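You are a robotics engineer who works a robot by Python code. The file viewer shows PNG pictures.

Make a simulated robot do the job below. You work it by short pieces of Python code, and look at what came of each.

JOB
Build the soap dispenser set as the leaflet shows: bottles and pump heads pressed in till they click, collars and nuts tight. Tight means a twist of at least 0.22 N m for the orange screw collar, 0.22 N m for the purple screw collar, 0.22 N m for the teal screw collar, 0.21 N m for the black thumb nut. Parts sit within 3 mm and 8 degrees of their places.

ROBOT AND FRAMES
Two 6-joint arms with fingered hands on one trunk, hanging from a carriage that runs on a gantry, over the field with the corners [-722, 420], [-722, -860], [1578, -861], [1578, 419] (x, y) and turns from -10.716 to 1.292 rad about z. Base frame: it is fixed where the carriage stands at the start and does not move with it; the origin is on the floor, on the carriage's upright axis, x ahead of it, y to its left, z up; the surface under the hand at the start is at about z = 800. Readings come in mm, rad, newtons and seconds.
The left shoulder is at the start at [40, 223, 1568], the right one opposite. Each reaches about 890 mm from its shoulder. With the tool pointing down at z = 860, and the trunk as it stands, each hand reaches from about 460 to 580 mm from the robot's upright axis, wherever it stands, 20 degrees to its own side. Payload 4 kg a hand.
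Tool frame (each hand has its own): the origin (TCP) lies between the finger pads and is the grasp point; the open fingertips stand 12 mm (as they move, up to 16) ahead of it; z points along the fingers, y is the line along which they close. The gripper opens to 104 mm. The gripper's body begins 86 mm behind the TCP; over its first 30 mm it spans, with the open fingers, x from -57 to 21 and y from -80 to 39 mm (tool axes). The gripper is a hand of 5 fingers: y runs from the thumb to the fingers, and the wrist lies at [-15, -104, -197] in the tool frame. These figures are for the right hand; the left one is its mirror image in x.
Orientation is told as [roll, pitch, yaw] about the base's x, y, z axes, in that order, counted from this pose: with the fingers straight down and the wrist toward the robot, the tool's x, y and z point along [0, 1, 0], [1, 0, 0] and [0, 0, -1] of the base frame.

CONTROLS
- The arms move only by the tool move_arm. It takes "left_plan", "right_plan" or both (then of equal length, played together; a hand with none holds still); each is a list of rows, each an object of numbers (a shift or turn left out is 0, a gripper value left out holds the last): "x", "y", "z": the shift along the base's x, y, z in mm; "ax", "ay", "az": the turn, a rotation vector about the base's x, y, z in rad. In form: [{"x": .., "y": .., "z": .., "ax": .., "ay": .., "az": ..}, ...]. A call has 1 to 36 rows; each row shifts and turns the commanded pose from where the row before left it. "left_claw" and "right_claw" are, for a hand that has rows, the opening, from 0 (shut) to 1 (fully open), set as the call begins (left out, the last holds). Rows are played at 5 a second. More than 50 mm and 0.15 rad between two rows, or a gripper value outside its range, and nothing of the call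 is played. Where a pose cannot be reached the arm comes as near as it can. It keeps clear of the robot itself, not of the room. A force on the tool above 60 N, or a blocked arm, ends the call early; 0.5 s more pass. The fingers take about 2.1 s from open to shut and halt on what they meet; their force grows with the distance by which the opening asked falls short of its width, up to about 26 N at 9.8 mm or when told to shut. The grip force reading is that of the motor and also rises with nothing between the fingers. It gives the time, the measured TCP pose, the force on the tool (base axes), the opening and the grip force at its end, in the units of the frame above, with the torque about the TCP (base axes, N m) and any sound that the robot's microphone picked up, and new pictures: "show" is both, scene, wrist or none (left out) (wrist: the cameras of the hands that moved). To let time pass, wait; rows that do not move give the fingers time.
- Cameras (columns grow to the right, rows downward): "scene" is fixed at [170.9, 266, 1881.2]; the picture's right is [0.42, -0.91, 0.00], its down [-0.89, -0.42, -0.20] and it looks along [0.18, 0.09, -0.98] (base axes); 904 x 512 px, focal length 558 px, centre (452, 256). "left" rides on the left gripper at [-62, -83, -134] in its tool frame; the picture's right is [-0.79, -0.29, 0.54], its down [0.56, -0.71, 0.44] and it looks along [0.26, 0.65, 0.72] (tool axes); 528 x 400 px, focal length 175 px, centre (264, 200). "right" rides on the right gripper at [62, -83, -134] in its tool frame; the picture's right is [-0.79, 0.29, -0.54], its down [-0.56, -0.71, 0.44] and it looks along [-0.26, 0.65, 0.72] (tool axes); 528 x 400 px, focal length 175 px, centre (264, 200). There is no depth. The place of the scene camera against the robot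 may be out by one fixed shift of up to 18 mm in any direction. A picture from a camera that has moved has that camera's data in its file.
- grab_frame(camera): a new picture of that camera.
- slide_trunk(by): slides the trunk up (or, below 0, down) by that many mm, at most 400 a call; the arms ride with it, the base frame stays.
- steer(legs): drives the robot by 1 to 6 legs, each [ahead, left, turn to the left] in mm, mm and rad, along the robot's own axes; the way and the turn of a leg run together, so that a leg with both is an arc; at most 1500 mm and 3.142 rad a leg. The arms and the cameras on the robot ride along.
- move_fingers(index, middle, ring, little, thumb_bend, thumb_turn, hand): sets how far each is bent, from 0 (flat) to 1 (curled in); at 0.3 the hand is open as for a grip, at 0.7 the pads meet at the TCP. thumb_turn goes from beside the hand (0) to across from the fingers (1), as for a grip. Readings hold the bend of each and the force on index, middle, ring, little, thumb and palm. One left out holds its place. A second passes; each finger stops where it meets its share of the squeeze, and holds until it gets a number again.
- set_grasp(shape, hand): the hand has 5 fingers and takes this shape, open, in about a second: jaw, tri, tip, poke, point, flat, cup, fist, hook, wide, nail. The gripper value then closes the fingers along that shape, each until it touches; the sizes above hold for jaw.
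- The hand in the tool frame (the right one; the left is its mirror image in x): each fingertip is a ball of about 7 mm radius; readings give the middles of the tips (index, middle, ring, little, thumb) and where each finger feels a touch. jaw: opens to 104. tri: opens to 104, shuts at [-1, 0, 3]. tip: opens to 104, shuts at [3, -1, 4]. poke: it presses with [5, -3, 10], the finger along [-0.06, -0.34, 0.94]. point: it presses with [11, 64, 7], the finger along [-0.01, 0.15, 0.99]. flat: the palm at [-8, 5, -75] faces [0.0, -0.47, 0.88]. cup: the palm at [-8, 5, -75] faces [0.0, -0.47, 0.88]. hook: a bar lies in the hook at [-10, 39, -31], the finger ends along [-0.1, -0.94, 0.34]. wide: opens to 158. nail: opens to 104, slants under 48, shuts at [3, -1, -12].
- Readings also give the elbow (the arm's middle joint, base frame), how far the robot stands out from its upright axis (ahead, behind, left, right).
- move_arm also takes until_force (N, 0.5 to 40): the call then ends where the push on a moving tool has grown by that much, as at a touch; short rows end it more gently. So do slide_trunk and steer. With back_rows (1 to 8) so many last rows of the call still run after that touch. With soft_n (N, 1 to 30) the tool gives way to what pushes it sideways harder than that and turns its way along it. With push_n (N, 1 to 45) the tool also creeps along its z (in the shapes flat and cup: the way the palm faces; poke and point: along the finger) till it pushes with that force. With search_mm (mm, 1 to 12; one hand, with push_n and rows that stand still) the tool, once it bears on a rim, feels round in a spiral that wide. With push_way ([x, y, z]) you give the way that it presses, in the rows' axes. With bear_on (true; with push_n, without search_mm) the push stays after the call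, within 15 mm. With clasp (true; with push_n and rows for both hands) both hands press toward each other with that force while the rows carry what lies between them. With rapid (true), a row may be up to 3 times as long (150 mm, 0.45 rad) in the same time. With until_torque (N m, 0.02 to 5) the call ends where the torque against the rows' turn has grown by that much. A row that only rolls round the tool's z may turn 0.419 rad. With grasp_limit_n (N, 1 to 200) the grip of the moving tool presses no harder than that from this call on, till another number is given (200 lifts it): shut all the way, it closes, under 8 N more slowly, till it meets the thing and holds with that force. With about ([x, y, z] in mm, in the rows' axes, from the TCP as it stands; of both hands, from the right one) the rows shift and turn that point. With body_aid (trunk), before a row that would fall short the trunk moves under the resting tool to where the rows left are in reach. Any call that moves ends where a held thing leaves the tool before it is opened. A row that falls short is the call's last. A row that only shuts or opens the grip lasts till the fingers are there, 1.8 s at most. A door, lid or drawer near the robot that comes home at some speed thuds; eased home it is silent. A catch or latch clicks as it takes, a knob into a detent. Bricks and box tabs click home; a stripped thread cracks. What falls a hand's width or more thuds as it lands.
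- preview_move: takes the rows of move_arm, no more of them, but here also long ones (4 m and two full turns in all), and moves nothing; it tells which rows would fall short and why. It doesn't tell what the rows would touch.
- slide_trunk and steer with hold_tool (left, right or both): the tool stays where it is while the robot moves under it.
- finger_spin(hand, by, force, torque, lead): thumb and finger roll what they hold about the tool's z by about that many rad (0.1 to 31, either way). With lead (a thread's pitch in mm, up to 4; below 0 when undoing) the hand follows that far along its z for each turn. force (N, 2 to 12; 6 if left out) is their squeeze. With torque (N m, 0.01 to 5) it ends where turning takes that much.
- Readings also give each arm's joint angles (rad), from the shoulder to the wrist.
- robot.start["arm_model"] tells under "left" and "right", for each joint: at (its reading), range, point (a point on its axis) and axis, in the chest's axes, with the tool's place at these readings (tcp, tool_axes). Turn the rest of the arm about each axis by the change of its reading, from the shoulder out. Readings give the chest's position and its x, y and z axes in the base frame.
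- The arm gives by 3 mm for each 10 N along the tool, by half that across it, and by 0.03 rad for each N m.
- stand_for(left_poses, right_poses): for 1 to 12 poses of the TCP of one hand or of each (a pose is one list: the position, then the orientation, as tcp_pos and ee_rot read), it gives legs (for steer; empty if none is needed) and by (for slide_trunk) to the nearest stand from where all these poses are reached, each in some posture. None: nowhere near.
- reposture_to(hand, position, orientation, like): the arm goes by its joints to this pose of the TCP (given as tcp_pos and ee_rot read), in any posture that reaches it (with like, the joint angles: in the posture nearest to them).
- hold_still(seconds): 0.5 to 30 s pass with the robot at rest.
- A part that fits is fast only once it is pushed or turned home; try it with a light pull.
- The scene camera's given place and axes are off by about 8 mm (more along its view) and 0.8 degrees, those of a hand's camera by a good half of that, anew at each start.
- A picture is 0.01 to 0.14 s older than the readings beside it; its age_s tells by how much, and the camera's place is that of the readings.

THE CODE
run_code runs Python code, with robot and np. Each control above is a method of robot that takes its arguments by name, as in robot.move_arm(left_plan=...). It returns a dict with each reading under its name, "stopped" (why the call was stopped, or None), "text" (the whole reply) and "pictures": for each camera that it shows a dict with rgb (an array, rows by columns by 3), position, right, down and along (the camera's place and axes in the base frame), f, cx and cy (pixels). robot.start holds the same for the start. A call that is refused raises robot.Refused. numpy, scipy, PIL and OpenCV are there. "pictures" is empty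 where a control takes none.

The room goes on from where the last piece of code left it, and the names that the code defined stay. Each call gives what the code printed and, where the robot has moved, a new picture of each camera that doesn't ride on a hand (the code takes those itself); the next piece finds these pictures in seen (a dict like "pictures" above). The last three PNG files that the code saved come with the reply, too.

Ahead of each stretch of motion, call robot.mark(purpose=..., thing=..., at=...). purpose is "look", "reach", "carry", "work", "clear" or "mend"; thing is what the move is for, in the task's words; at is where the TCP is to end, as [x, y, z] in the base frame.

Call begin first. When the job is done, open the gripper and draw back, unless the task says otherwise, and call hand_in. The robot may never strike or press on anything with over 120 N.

Request:
begin()

```text
The code runs in /workdir/runs/start0.
time_s: 0.0
left_tcp_pos: [288.1, 422.3, 1080.7]
left_ee_rot: [-0.001, 0.001, 0.002]
left_force: [-0.5, 0.2, 0.1]
left_moment: [-0.03, 0.03, 0.0]
left_gripper_width: 103.8
left_finger_force: 0.1
left_shape: jaw
left_bend: [0.3, 0.3, 0.3, 0.3, 0.3, 0.98]
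left_finger forces: [0.0, 0.0, 0.0, 0.0, 0.1, 0.0]
left_fingertips: [[-11.4, 58.3, 3.0], [9.9, 59.4, 3.8], [30.8, 59.0, -0.1], [54.5, 55.6, -17.9], [-0.3, -58.8, 2.3]]
left_joint angles: [-0.867, 0.946, 0.0, 2.1, 0.087, -0.564, 0.873]
left_elbow: [-93.8, 501.6, 1415.6]
right_tcp_pos: [615.8, 83.0, 1008.1]
right_ee_rot: [0.0, 0.001, 0.0]
right_force: [0.1, -0.5, 0.5]
right_moment: [0.03, 0.01, -0.01]
right_gripper_width: 103.6
right_finger_force: 0.0
right_shape: jaw
right_bend: [0.3, 0.3, 0.3, 0.3, 0.3, 0.98]
right_finger forces: [0.0, 0.0, 0.0, 0.1, 0.0, 0.1]
right_fingertips: [[10.3, 58.0, 3.2], [-10.4, 58.0, 5.0], [-31.0, 59.1, 0.0], [-55.1, 55.2, -17.9], [-0.1, -59.6, 2.2]]
right_joint angles: [0.859, -0.384, 0.0, 0.237, 2.423, 0.59, -2.428]
right_elbow: [302.7, -94.2, 1380.9]
trunk travel left (down, up): [-741.0, 59.0]
robot x, y, heading: [-0.4, -0.7, -0.003]
stands out: [693.0, 170.0, 582.0, 295.0]
chest position: [-0.2, 0.7, 1568.9]
chest axes: [[1.0, 0.0, 0.0], [0.0, 1.0, 0.0], [0.0, 0.0, 1.0]]
at 0 s; pictures: scene
```

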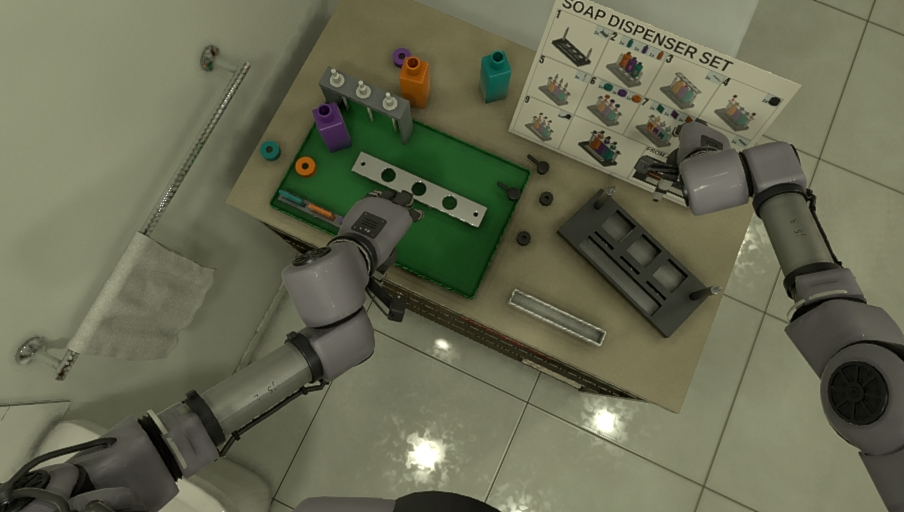

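```python
from PIL import Image
import numpy as np, cv2, json
print(robot.start.keys())
print(robot.start['text'])
print(robot.start['arm_model'])
P={}
for c in ['scene','left','right']:
    r=robot.grab_frame(camera=c)
    print(r.keys())
    P[c]=r['pictures'][c]
    print({k:v for k,v in P[c].items() if k!='rgb'})
def save(p,name,box=None,s=3):
    im=Image.fromarray(p['rgb'] if isinstance(p,dict) else p)
    if box: im=im.crop(box)
    im=im.resize((int(im.width*s),int(im.height*s)),Image.LANCZOS)
    im.save(name)
save(P['scene'],'a.png',(490,0,820,220),5)
save(P['left'],'b.png',None,3)
save(P['right'],'c.png',None,3)
```

```text
dict_keys(['stopped', 'text', 'time_s', 'left_tcp_pos', 'left_ee_rot', 'left_force', 'left_moment', 'left_gripper_width', 'left_finger_force', 'left_shape', 'left_bend', 'left_finger forces', 'left_fingertips', 'left_joint angles', 'left_elbow', 'right_tcp_pos', 'right_ee_rot', 'right_force', 'right_moment', 'right_gripper_width', 'right_finger_force', 'right_shape', 'right_bend', 'right_finger forces', 'right_fingertips', 'right_joint angles', 'right_elbow', 'trunk travel left (down, up)', 'robot x, y, heading', 'stands out', 'chest position', 'chest axes', 'pictures', 'arm_model'])
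time_s: 0.0
left_tcp_pos: [288.1, 422.3, 1080.7]
left_ee_rot: [-0.001, 0.001, 0.002]
left_force: [-0.5, 0.2, 0.1]
left_moment: [-0.03, 0.03, 0.0]
left_gripper_width: 103.8
left_finger_force: 0.1
left_shape: jaw
left_bend: [0.3, 0.3, 0.3, 0.3, 0.3, 0.98]
left_finger forces: [0.0, 0.0, 0.0, 0.0, 0.1, 0.0]
left_fingertips: [[-11.4, 58.3, 3.0], [9.9, 59.4, 3.8], [30.8, 59.0, -0.1], [54.5, 55.6, -17.9], [-0.3, -58.8, 2.3]]
left_joint angles: [-0.867, 0.946, 0.0, 2.1, 0.087, -0.564, 0.873]
left_elbow: [-93.8, 501.6, 1415.6]
right_tcp_pos: [615.8, 83.0, 1008.1]
right_ee_rot: [0.0, 0.001, 0.0]
right_force: [0.1, -0.5, 0.5]
right_moment: [0.03, 0.01, -0.01]
right_gripper_width: 103.6
right_finger_force: 0.0
right_shape: jaw
right_bend: [0.3, 0.3, 0.3, 0.3, 0.3, 0.98]
right_finger forces: [0.0, 0.0, 0.0, 0.1, 0.0, 0.1]
right_fingertips: [[10.3, 58.0, 3.2], [-10.4, 58.0, 5.0], [-31.0, 59.1, 0.0], [-55.1, 55.2, -17.9], [-0.1, -59.6, 2.2]]
right_joint angles: [0.859, -0.384, 0.0, 0.237, 2.423, 0.59, -2.428]
right_elbow: [302.7, -94.2, 1380.9]
trunk travel left (down, up): [-741.0, 59.0]
robot x, y, heading: [-0.4, -0.7, -0.003]
stands out: [693.0, 170.0, 582.0, 295.0]
chest position: [-0.2, 0.7, 1568.9]
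chest axes: [[1.0, 0.0, 0.0], [0.0, 1.0, 0.0], [0.0, 0.0, 1.0]]
{'left': {'at': [-0.86795, 0.94614, 0.0, 2.09981, 0.08674, -0.56409, 0.87197], 'range': [[-1.15192, 2.96706], [-0.40143, 2.56563], [0.0, 0.0], [0.03491, 2.51327], [-2.86234, 2.86234], [-2.00713, 2.00713], [-3.00197, 3.00197]], 'point': [[40.0, 152.3, 0.0], [40.0, 223.0, 0.0], [-6.1, 306.7, -39.0], [-94.0, 502.1, -153.2], [-18.4, 482.9, -221.0], [184.4, 437.1, -290.4], [217.5, 437.1, -334.3]], 'axis': [[0.0, -1.0, 0.0], [0.6464, 0.0, -0.763], [0.0, 0.0, 0.0], [-0.6189, -0.5849, -0.5243], [-0.7833, 0.4093, 0.4679], [-0.6114, -0.6433, -0.4608], [-0.6018, 0.0, 0.7986]], 'slides': [False, False, False, False, False, False, False], 'tcp': [288.8, 422.1, -487.7], 'tool_axes': [[0.0, 1.0, 0.0], [1.0, 0.0, 0.0], [0.0, 0.0, -1.0]]}, 'right': {'at': [0.8594, -0.38467, 0.0, 0.23719, 2.42269, 0.59044, -2.4274], 'range': [[-1.15192, 2.96706], [-0.40143, 2.56563], [0.0, 0.0], [0.03491, 2.51327], [-2.86234, 2.86234], [-2.00713, 2.00713], [-3.00197, 3.00197]], 'point': [[40.0, -152.4, 0.0], [40.0, -223.0, 0.0], [112.5, -184.3, -62.5], [301.4, -93.9, -185.3], [369.8, -55.1, -252.4], [512.6, 68.7, -363.3], [545.7, 68.7, -407.2]], 'axis': [[0.0, -1.0, 0.0], [-0.6529, 0.0, -0.7575], [0.0, 0.0, 0.0], [0.2842, -0.9269, -0.245], [0.8359, 0.3647, -0.4102], [-0.5232, 0.7556, -0.3941], [0.6018, 0.0001, -0.7986]], 'slides': [False, False, False, False, False, False, False], 'tcp': [617.0, 83.8, -560.5], 'tool_axes': [[-0.0001, 1.0, 0.0], [1.0, 0.0001, 0.0], [0.0, 0.0, -1.0]]}}
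dict_keys(['stopped', 'text', 'taken', 'pictures'])
{'position': array([ 170.9,  266. , 1881.2]), 'right': array([ 0.4243, -0.9055,  0.    ]), 'down': array([-0.8872, -0.4157, -0.2003]), 'along': array([ 0.1814,  0.085 , -0.9797]), 'f': 558.5, 'cx': 452.0, 'cy': 256.0, 'age_s': 0.07}
dict_keys(['stopped', 'text', 'taken', 'pictures'])
{'position': array([ 205.4,  360.8, 1213.9]), 'right': array([-0.2877, -0.7888, -0.5431]), 'down': array([-0.7054,  0.5581, -0.437 ]), 'along': array([ 0.6478,  0.2573, -0.717 ]), 'f': 174.8, 'cx': 264.0, 'cy': 200.0, 'age_s': 0.032}
dict_keys(['stopped', 'text', 'taken', 'pictures'])
{'position': array([ 534.5,  145.9, 1141.5]), 'right': array([ 0.2875, -0.7894,  0.5424]), 'down': array([-0.7052, -0.5577, -0.4378]), 'along': array([ 0.6481, -0.2567, -0.717 ]), 'f': 174.8, 'cx': 264.0, 'cy': 200.0, 'age_s': 0.035}
at 0 s; pictures: a.png, b.png, c.png
```

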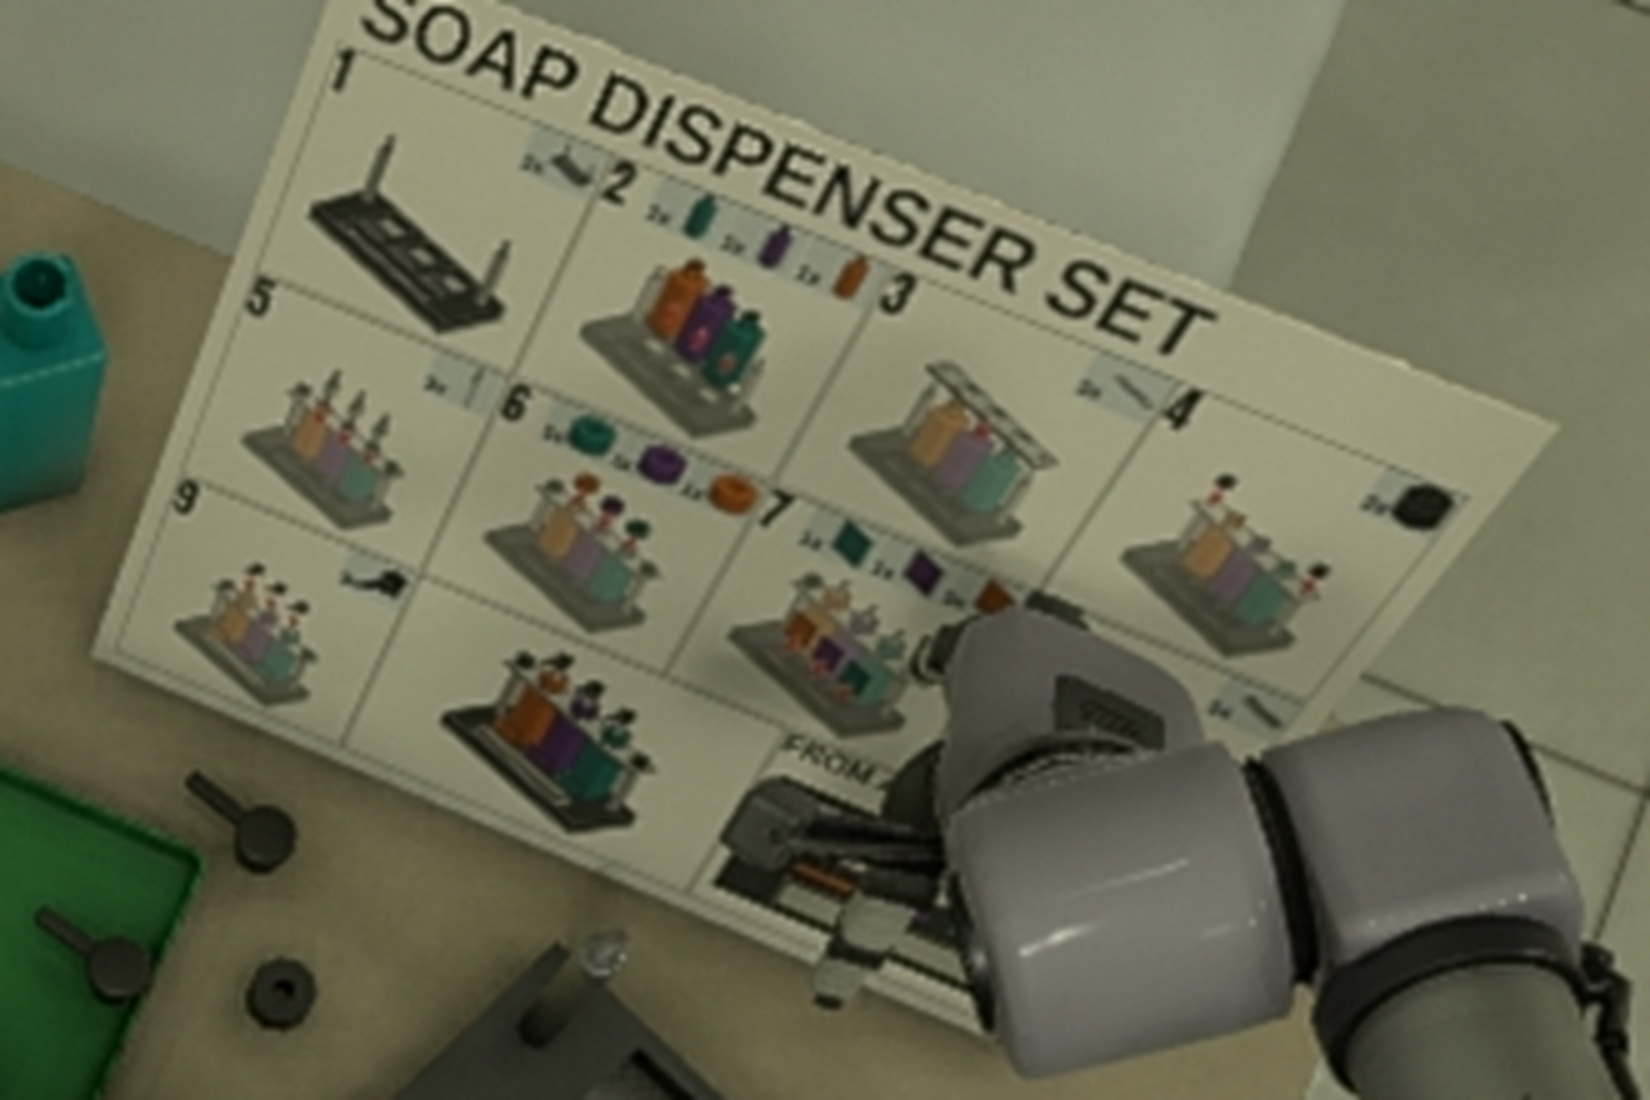

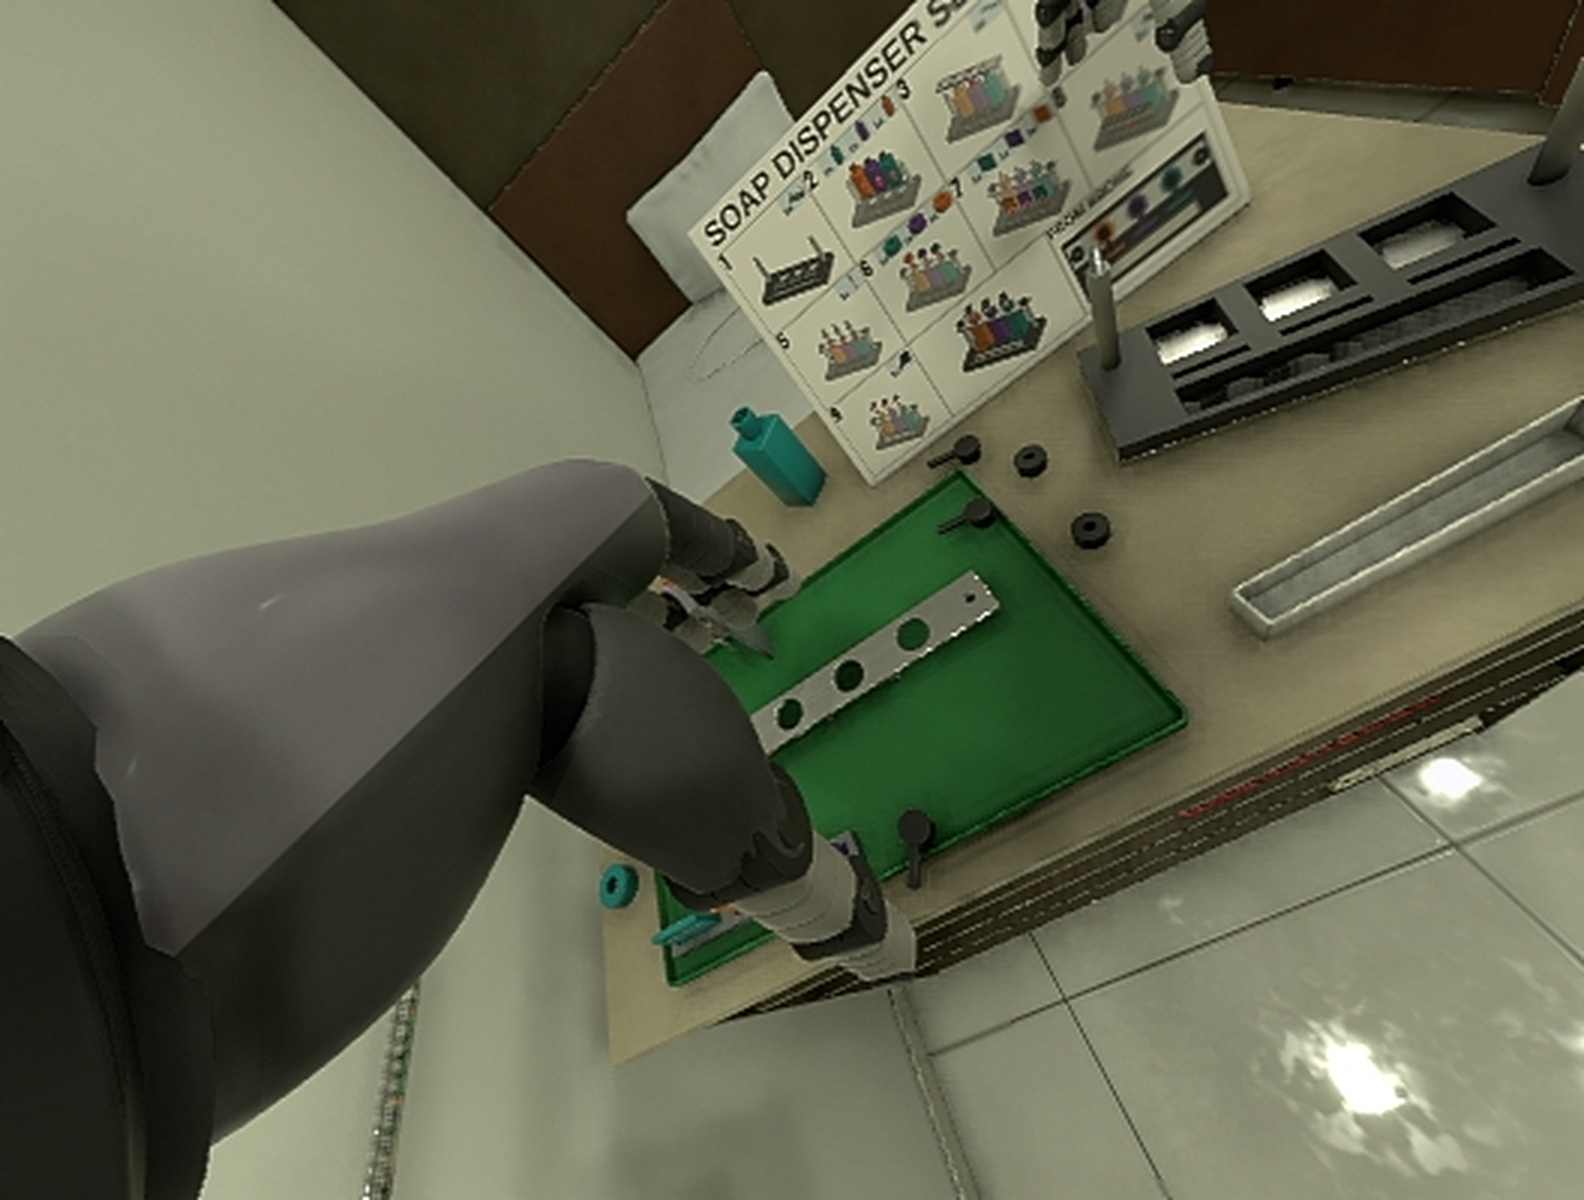

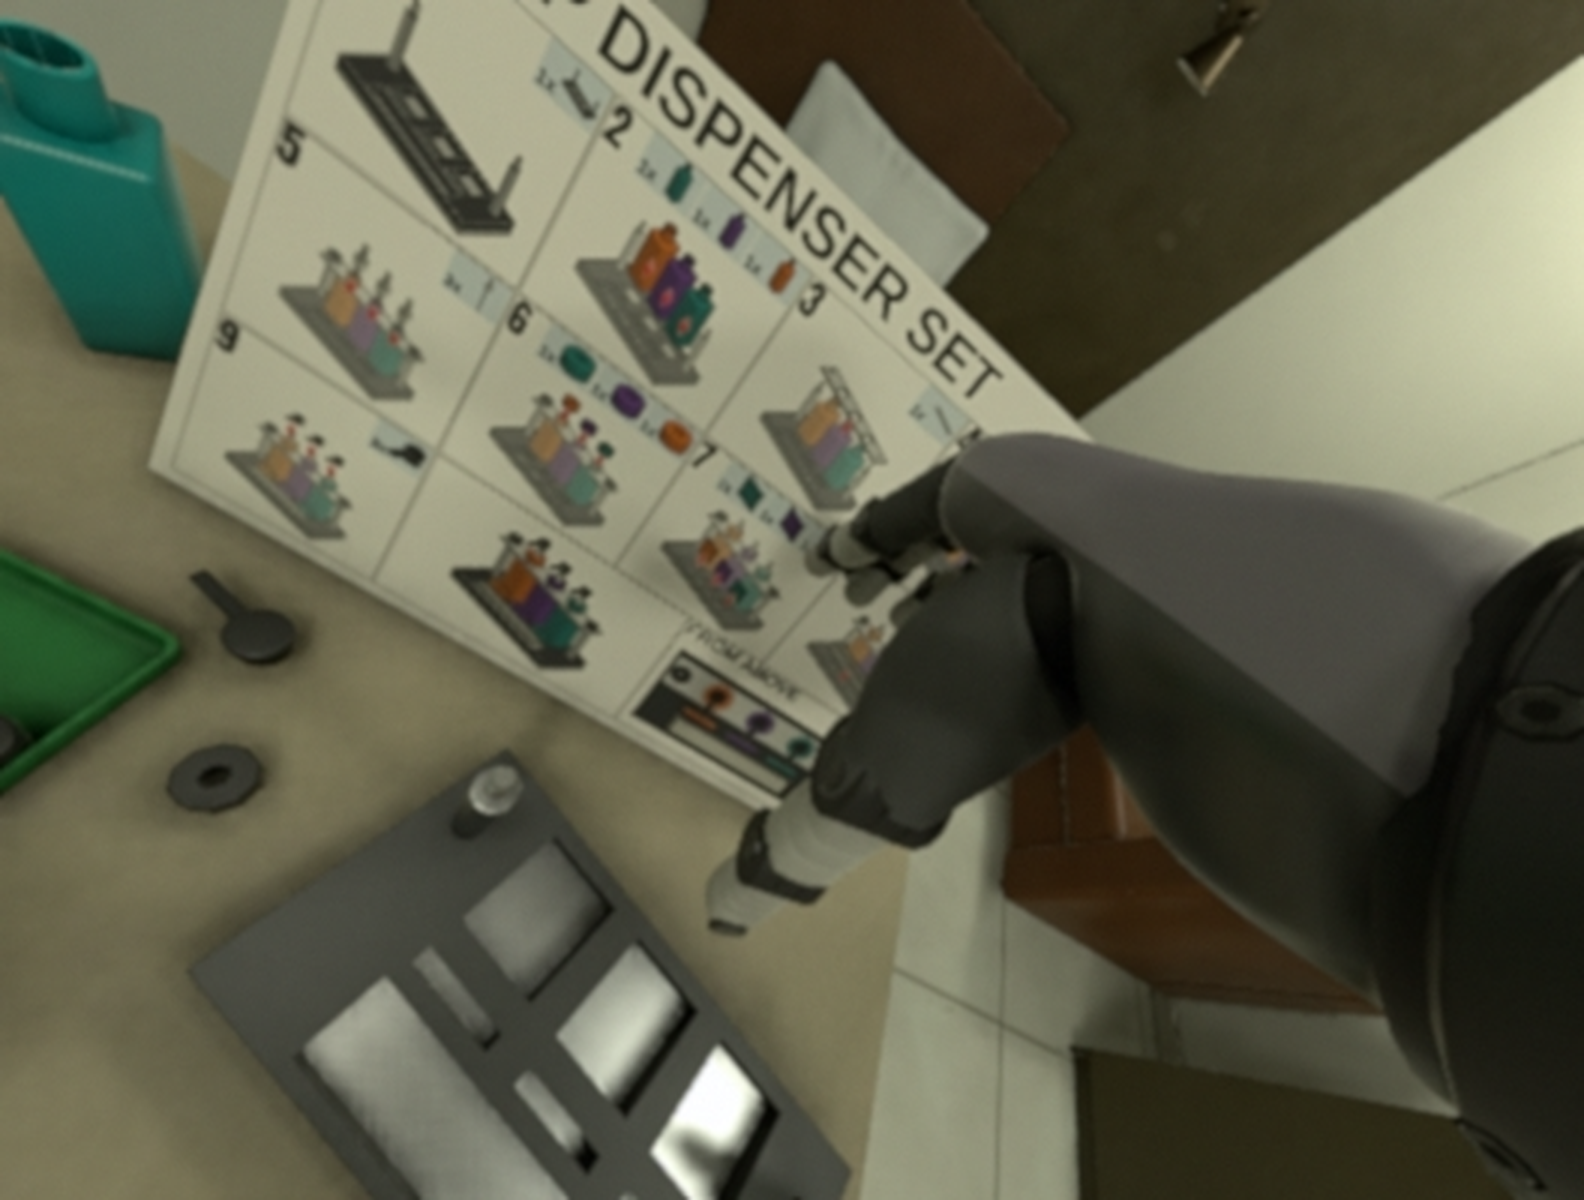

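```python
def grab(c,n=6):
    ps=[robot.grab_frame(camera=c)['pictures'][c] for i in range(n)]
    p=dict(ps[-1]); 
    p['f32']=np.mean([q['rgb'].astype(np.float32) for q in ps],0)
    p['rgb']=np.clip(p['f32']+.5,0,255).astype(np.uint8)
    return p
import time
t=time.time()
S0=grab('scene',10);L0=grab('left',10);R0=grab('right',10)
print(time.time()-t)
def save(p,name,box=None,s=3,gain=1.0,gam=1.0,grid=0):
    a=p['rgb'] if isinstance(p,dict) else p
    if box is None: box=(0,0,a.shape[1],a.shape[0])
    x0,y0,x1,y1=[int(v) for v in box]
    im=Image.fromarray(a).crop((x0,y0,x1,y1))
    im=im.resize((int(im.width*s),int(im.height*s)),Image.BICUBIC)
    b=np.array(im).astype(np.float32)
    b=np.clip(255*(np.clip(b*gain/255,0,1))**gam,0,255).astype(np.uint8)
    if grid:
        for x in range((x0//grid+1)*grid,x1,grid):
            X=int((x-x0+.5)*s); cv2.line(b,(X,0),(X,12),(255,255,0),1); cv2.putText(b,str(x),(X+2,24),0,0.45,(255,255,0),1)
            for y in range((y0//grid+1)*grid,y1,grid):
                Y=int((y-y0+.5)*s); cv2.drawMarker(b,(X,Y),(255,255,0),cv2.MARKER_CROSS,6,1)
        for y in range((y0//grid+1)*grid,y1,grid):
            Y=int((y-y0+.5)*s); cv2.line(b,(0,Y),(12,Y),(255,255,0),1); cv2.putText(b,str(y),(14,Y+4),0,0.45,(255,255,0),1)
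    Image.fromarray(b).save(name)
save(S0,'a.png',(240,30,440,250),7,1.3,0.85,20)
save(S0,'b.png',(480,140,740,360),6,1.3,0.85,20)
save(S0,'c.png',(340,20,570,240),6,1.3,0.85,20)
```

```text
13.084108829498291
at 0 s; pictures: a.png, b.png, c.png
```

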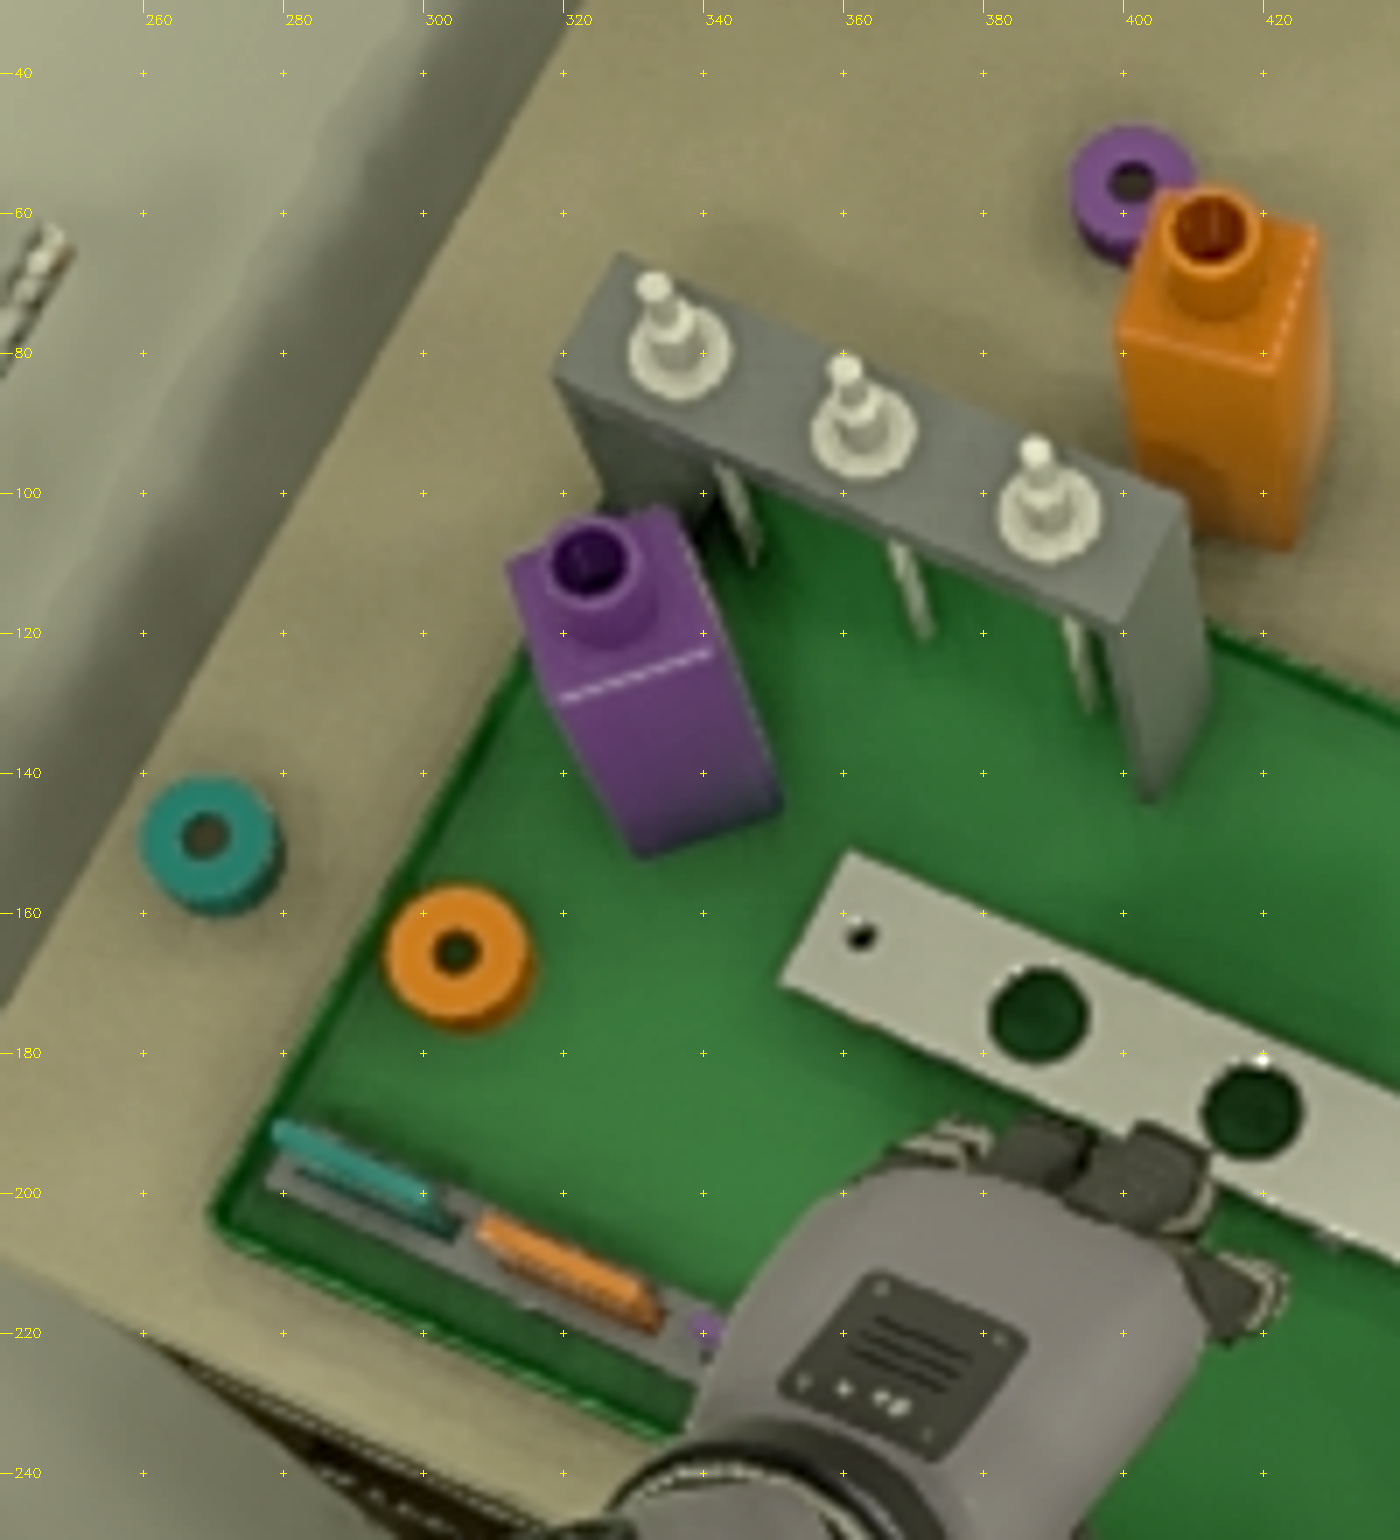

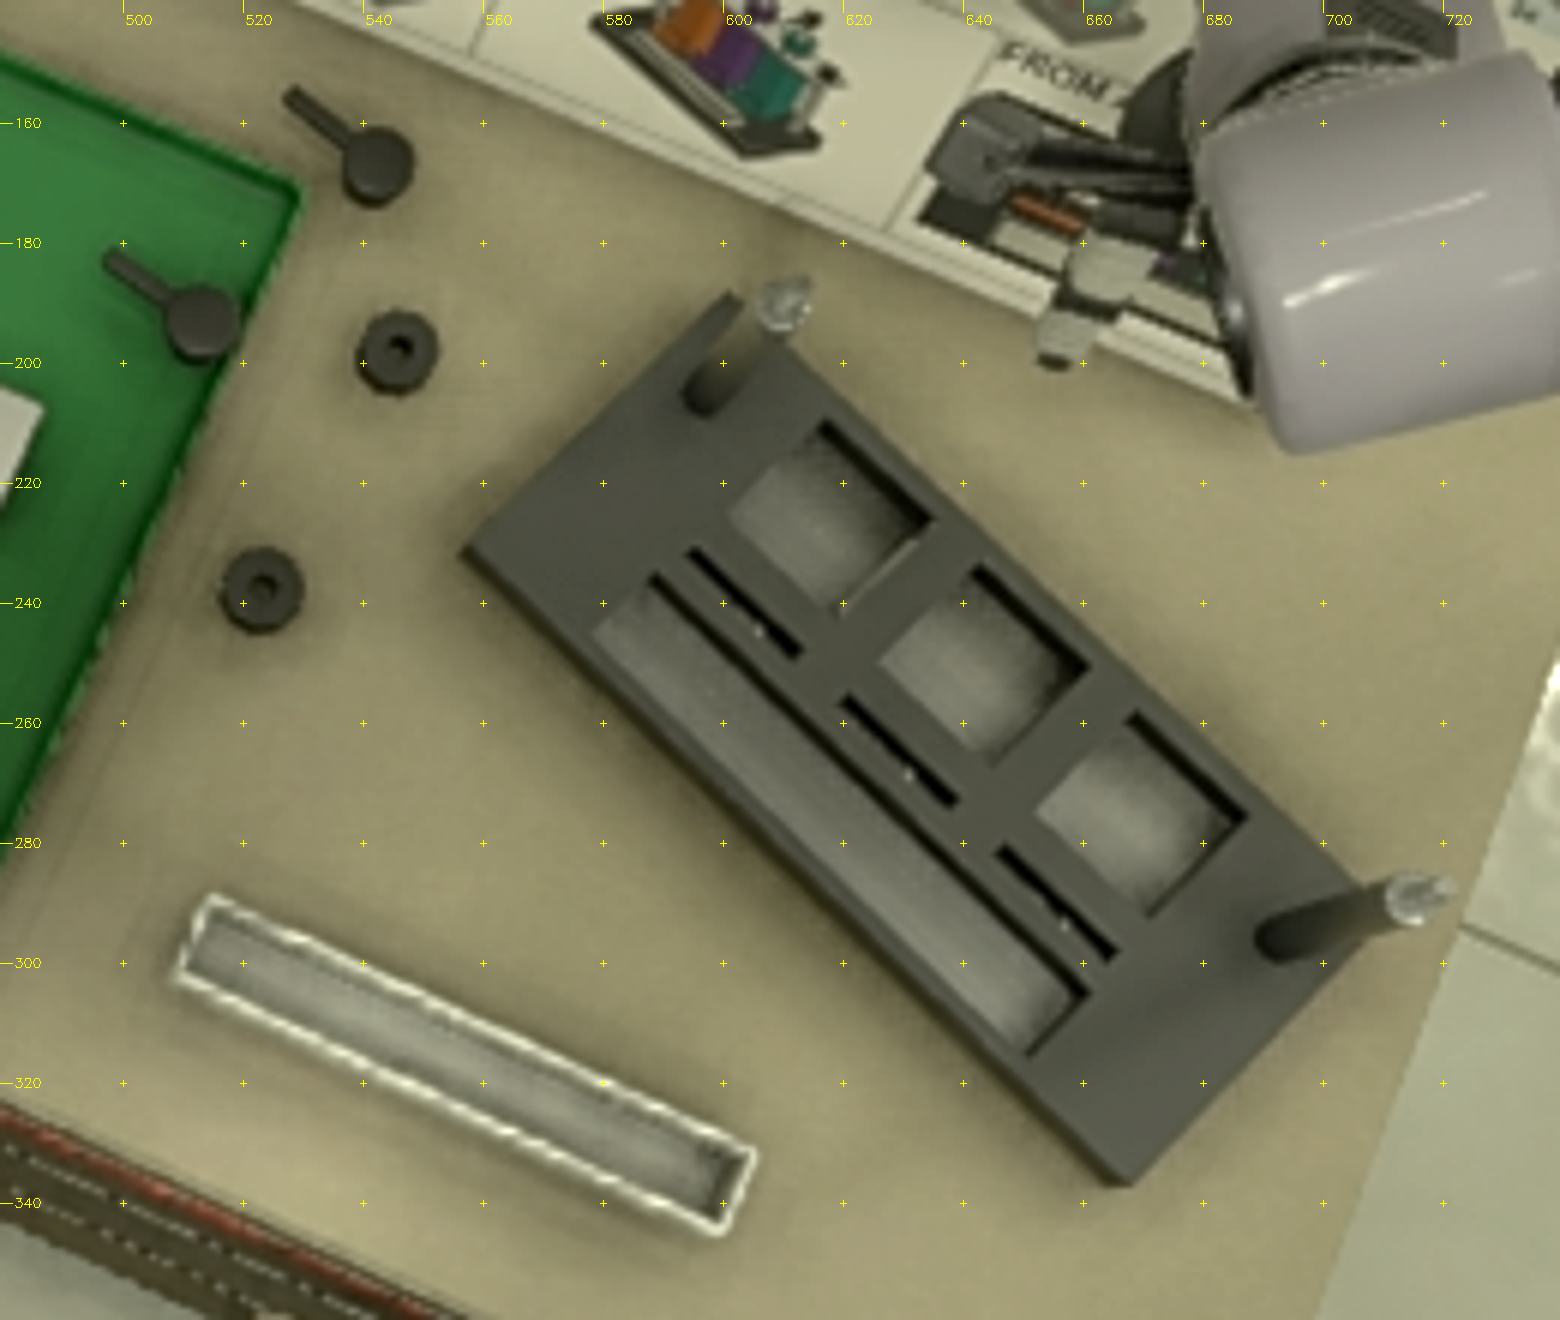

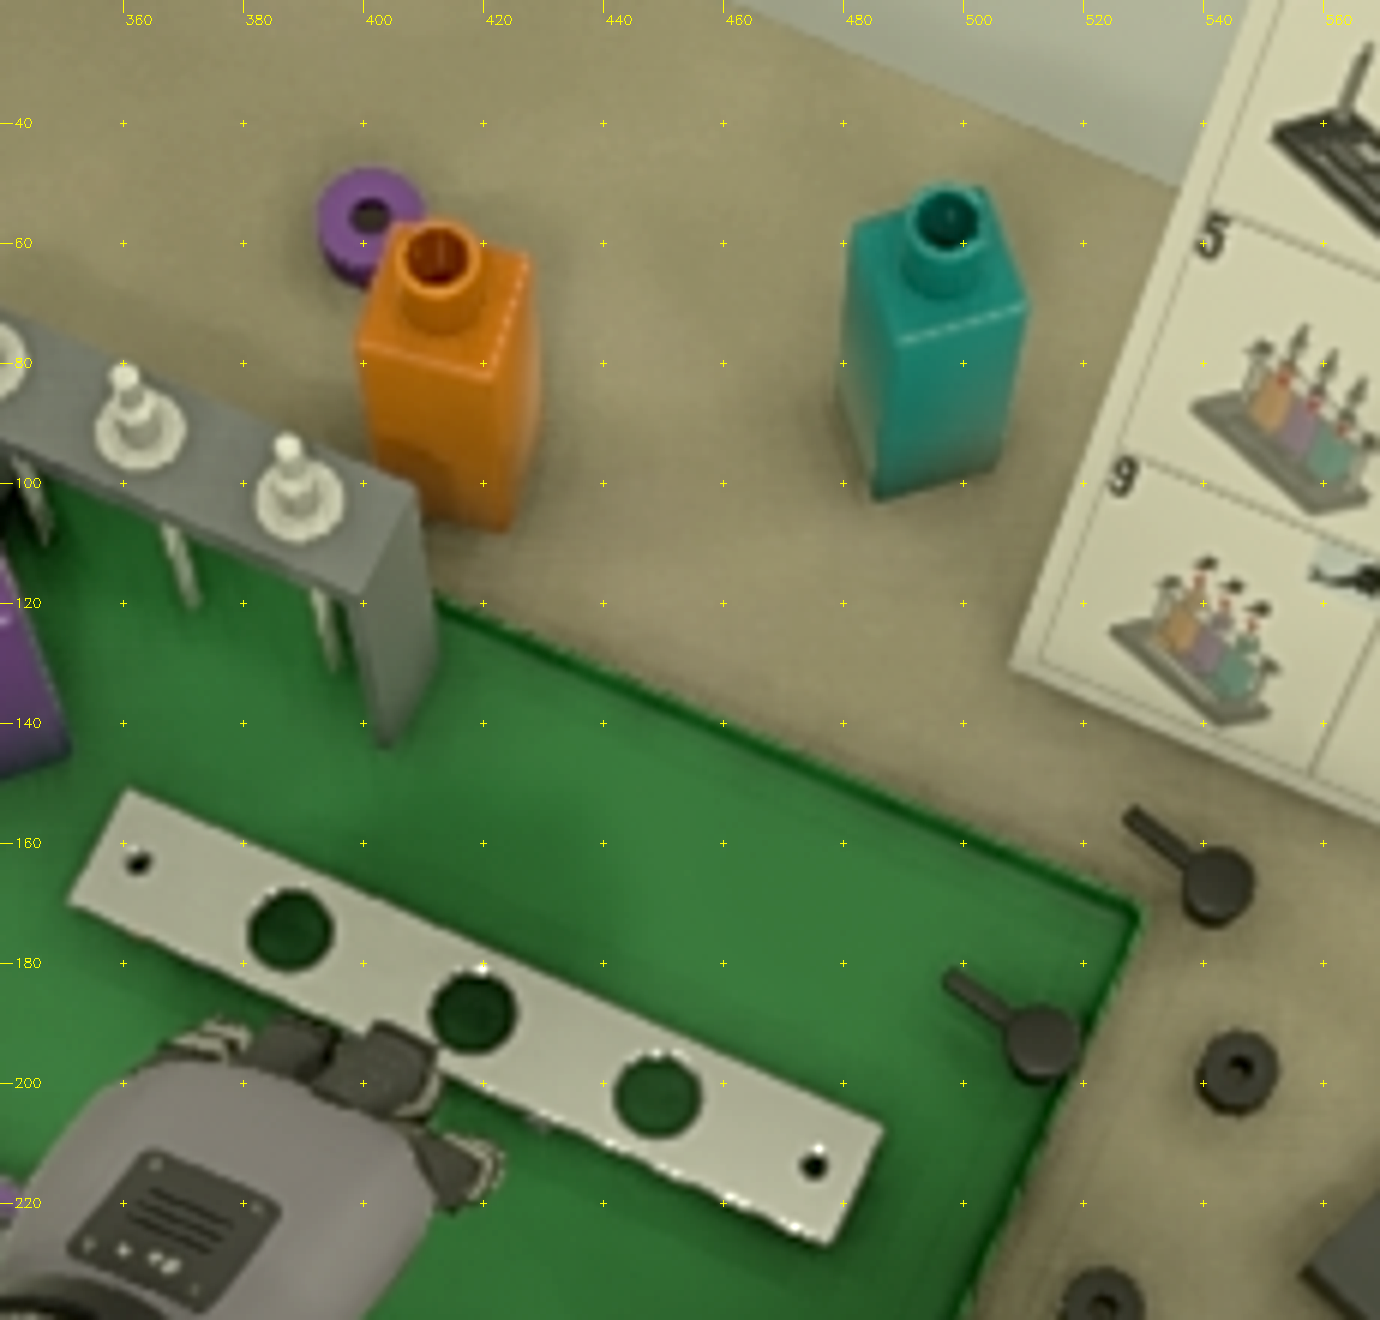

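```python
save(L0,'a.png',(340,20,528,220),8,1.3,0.8,20)
save(L0,'b.png',(190,120,410,340),7,1.3,0.8,20)
save(R0,'c.png',(0,160,300,400),5.5,1.3,0.8,20)
```

```text
at 0 s; pictures: a.png, b.png, c.png
```

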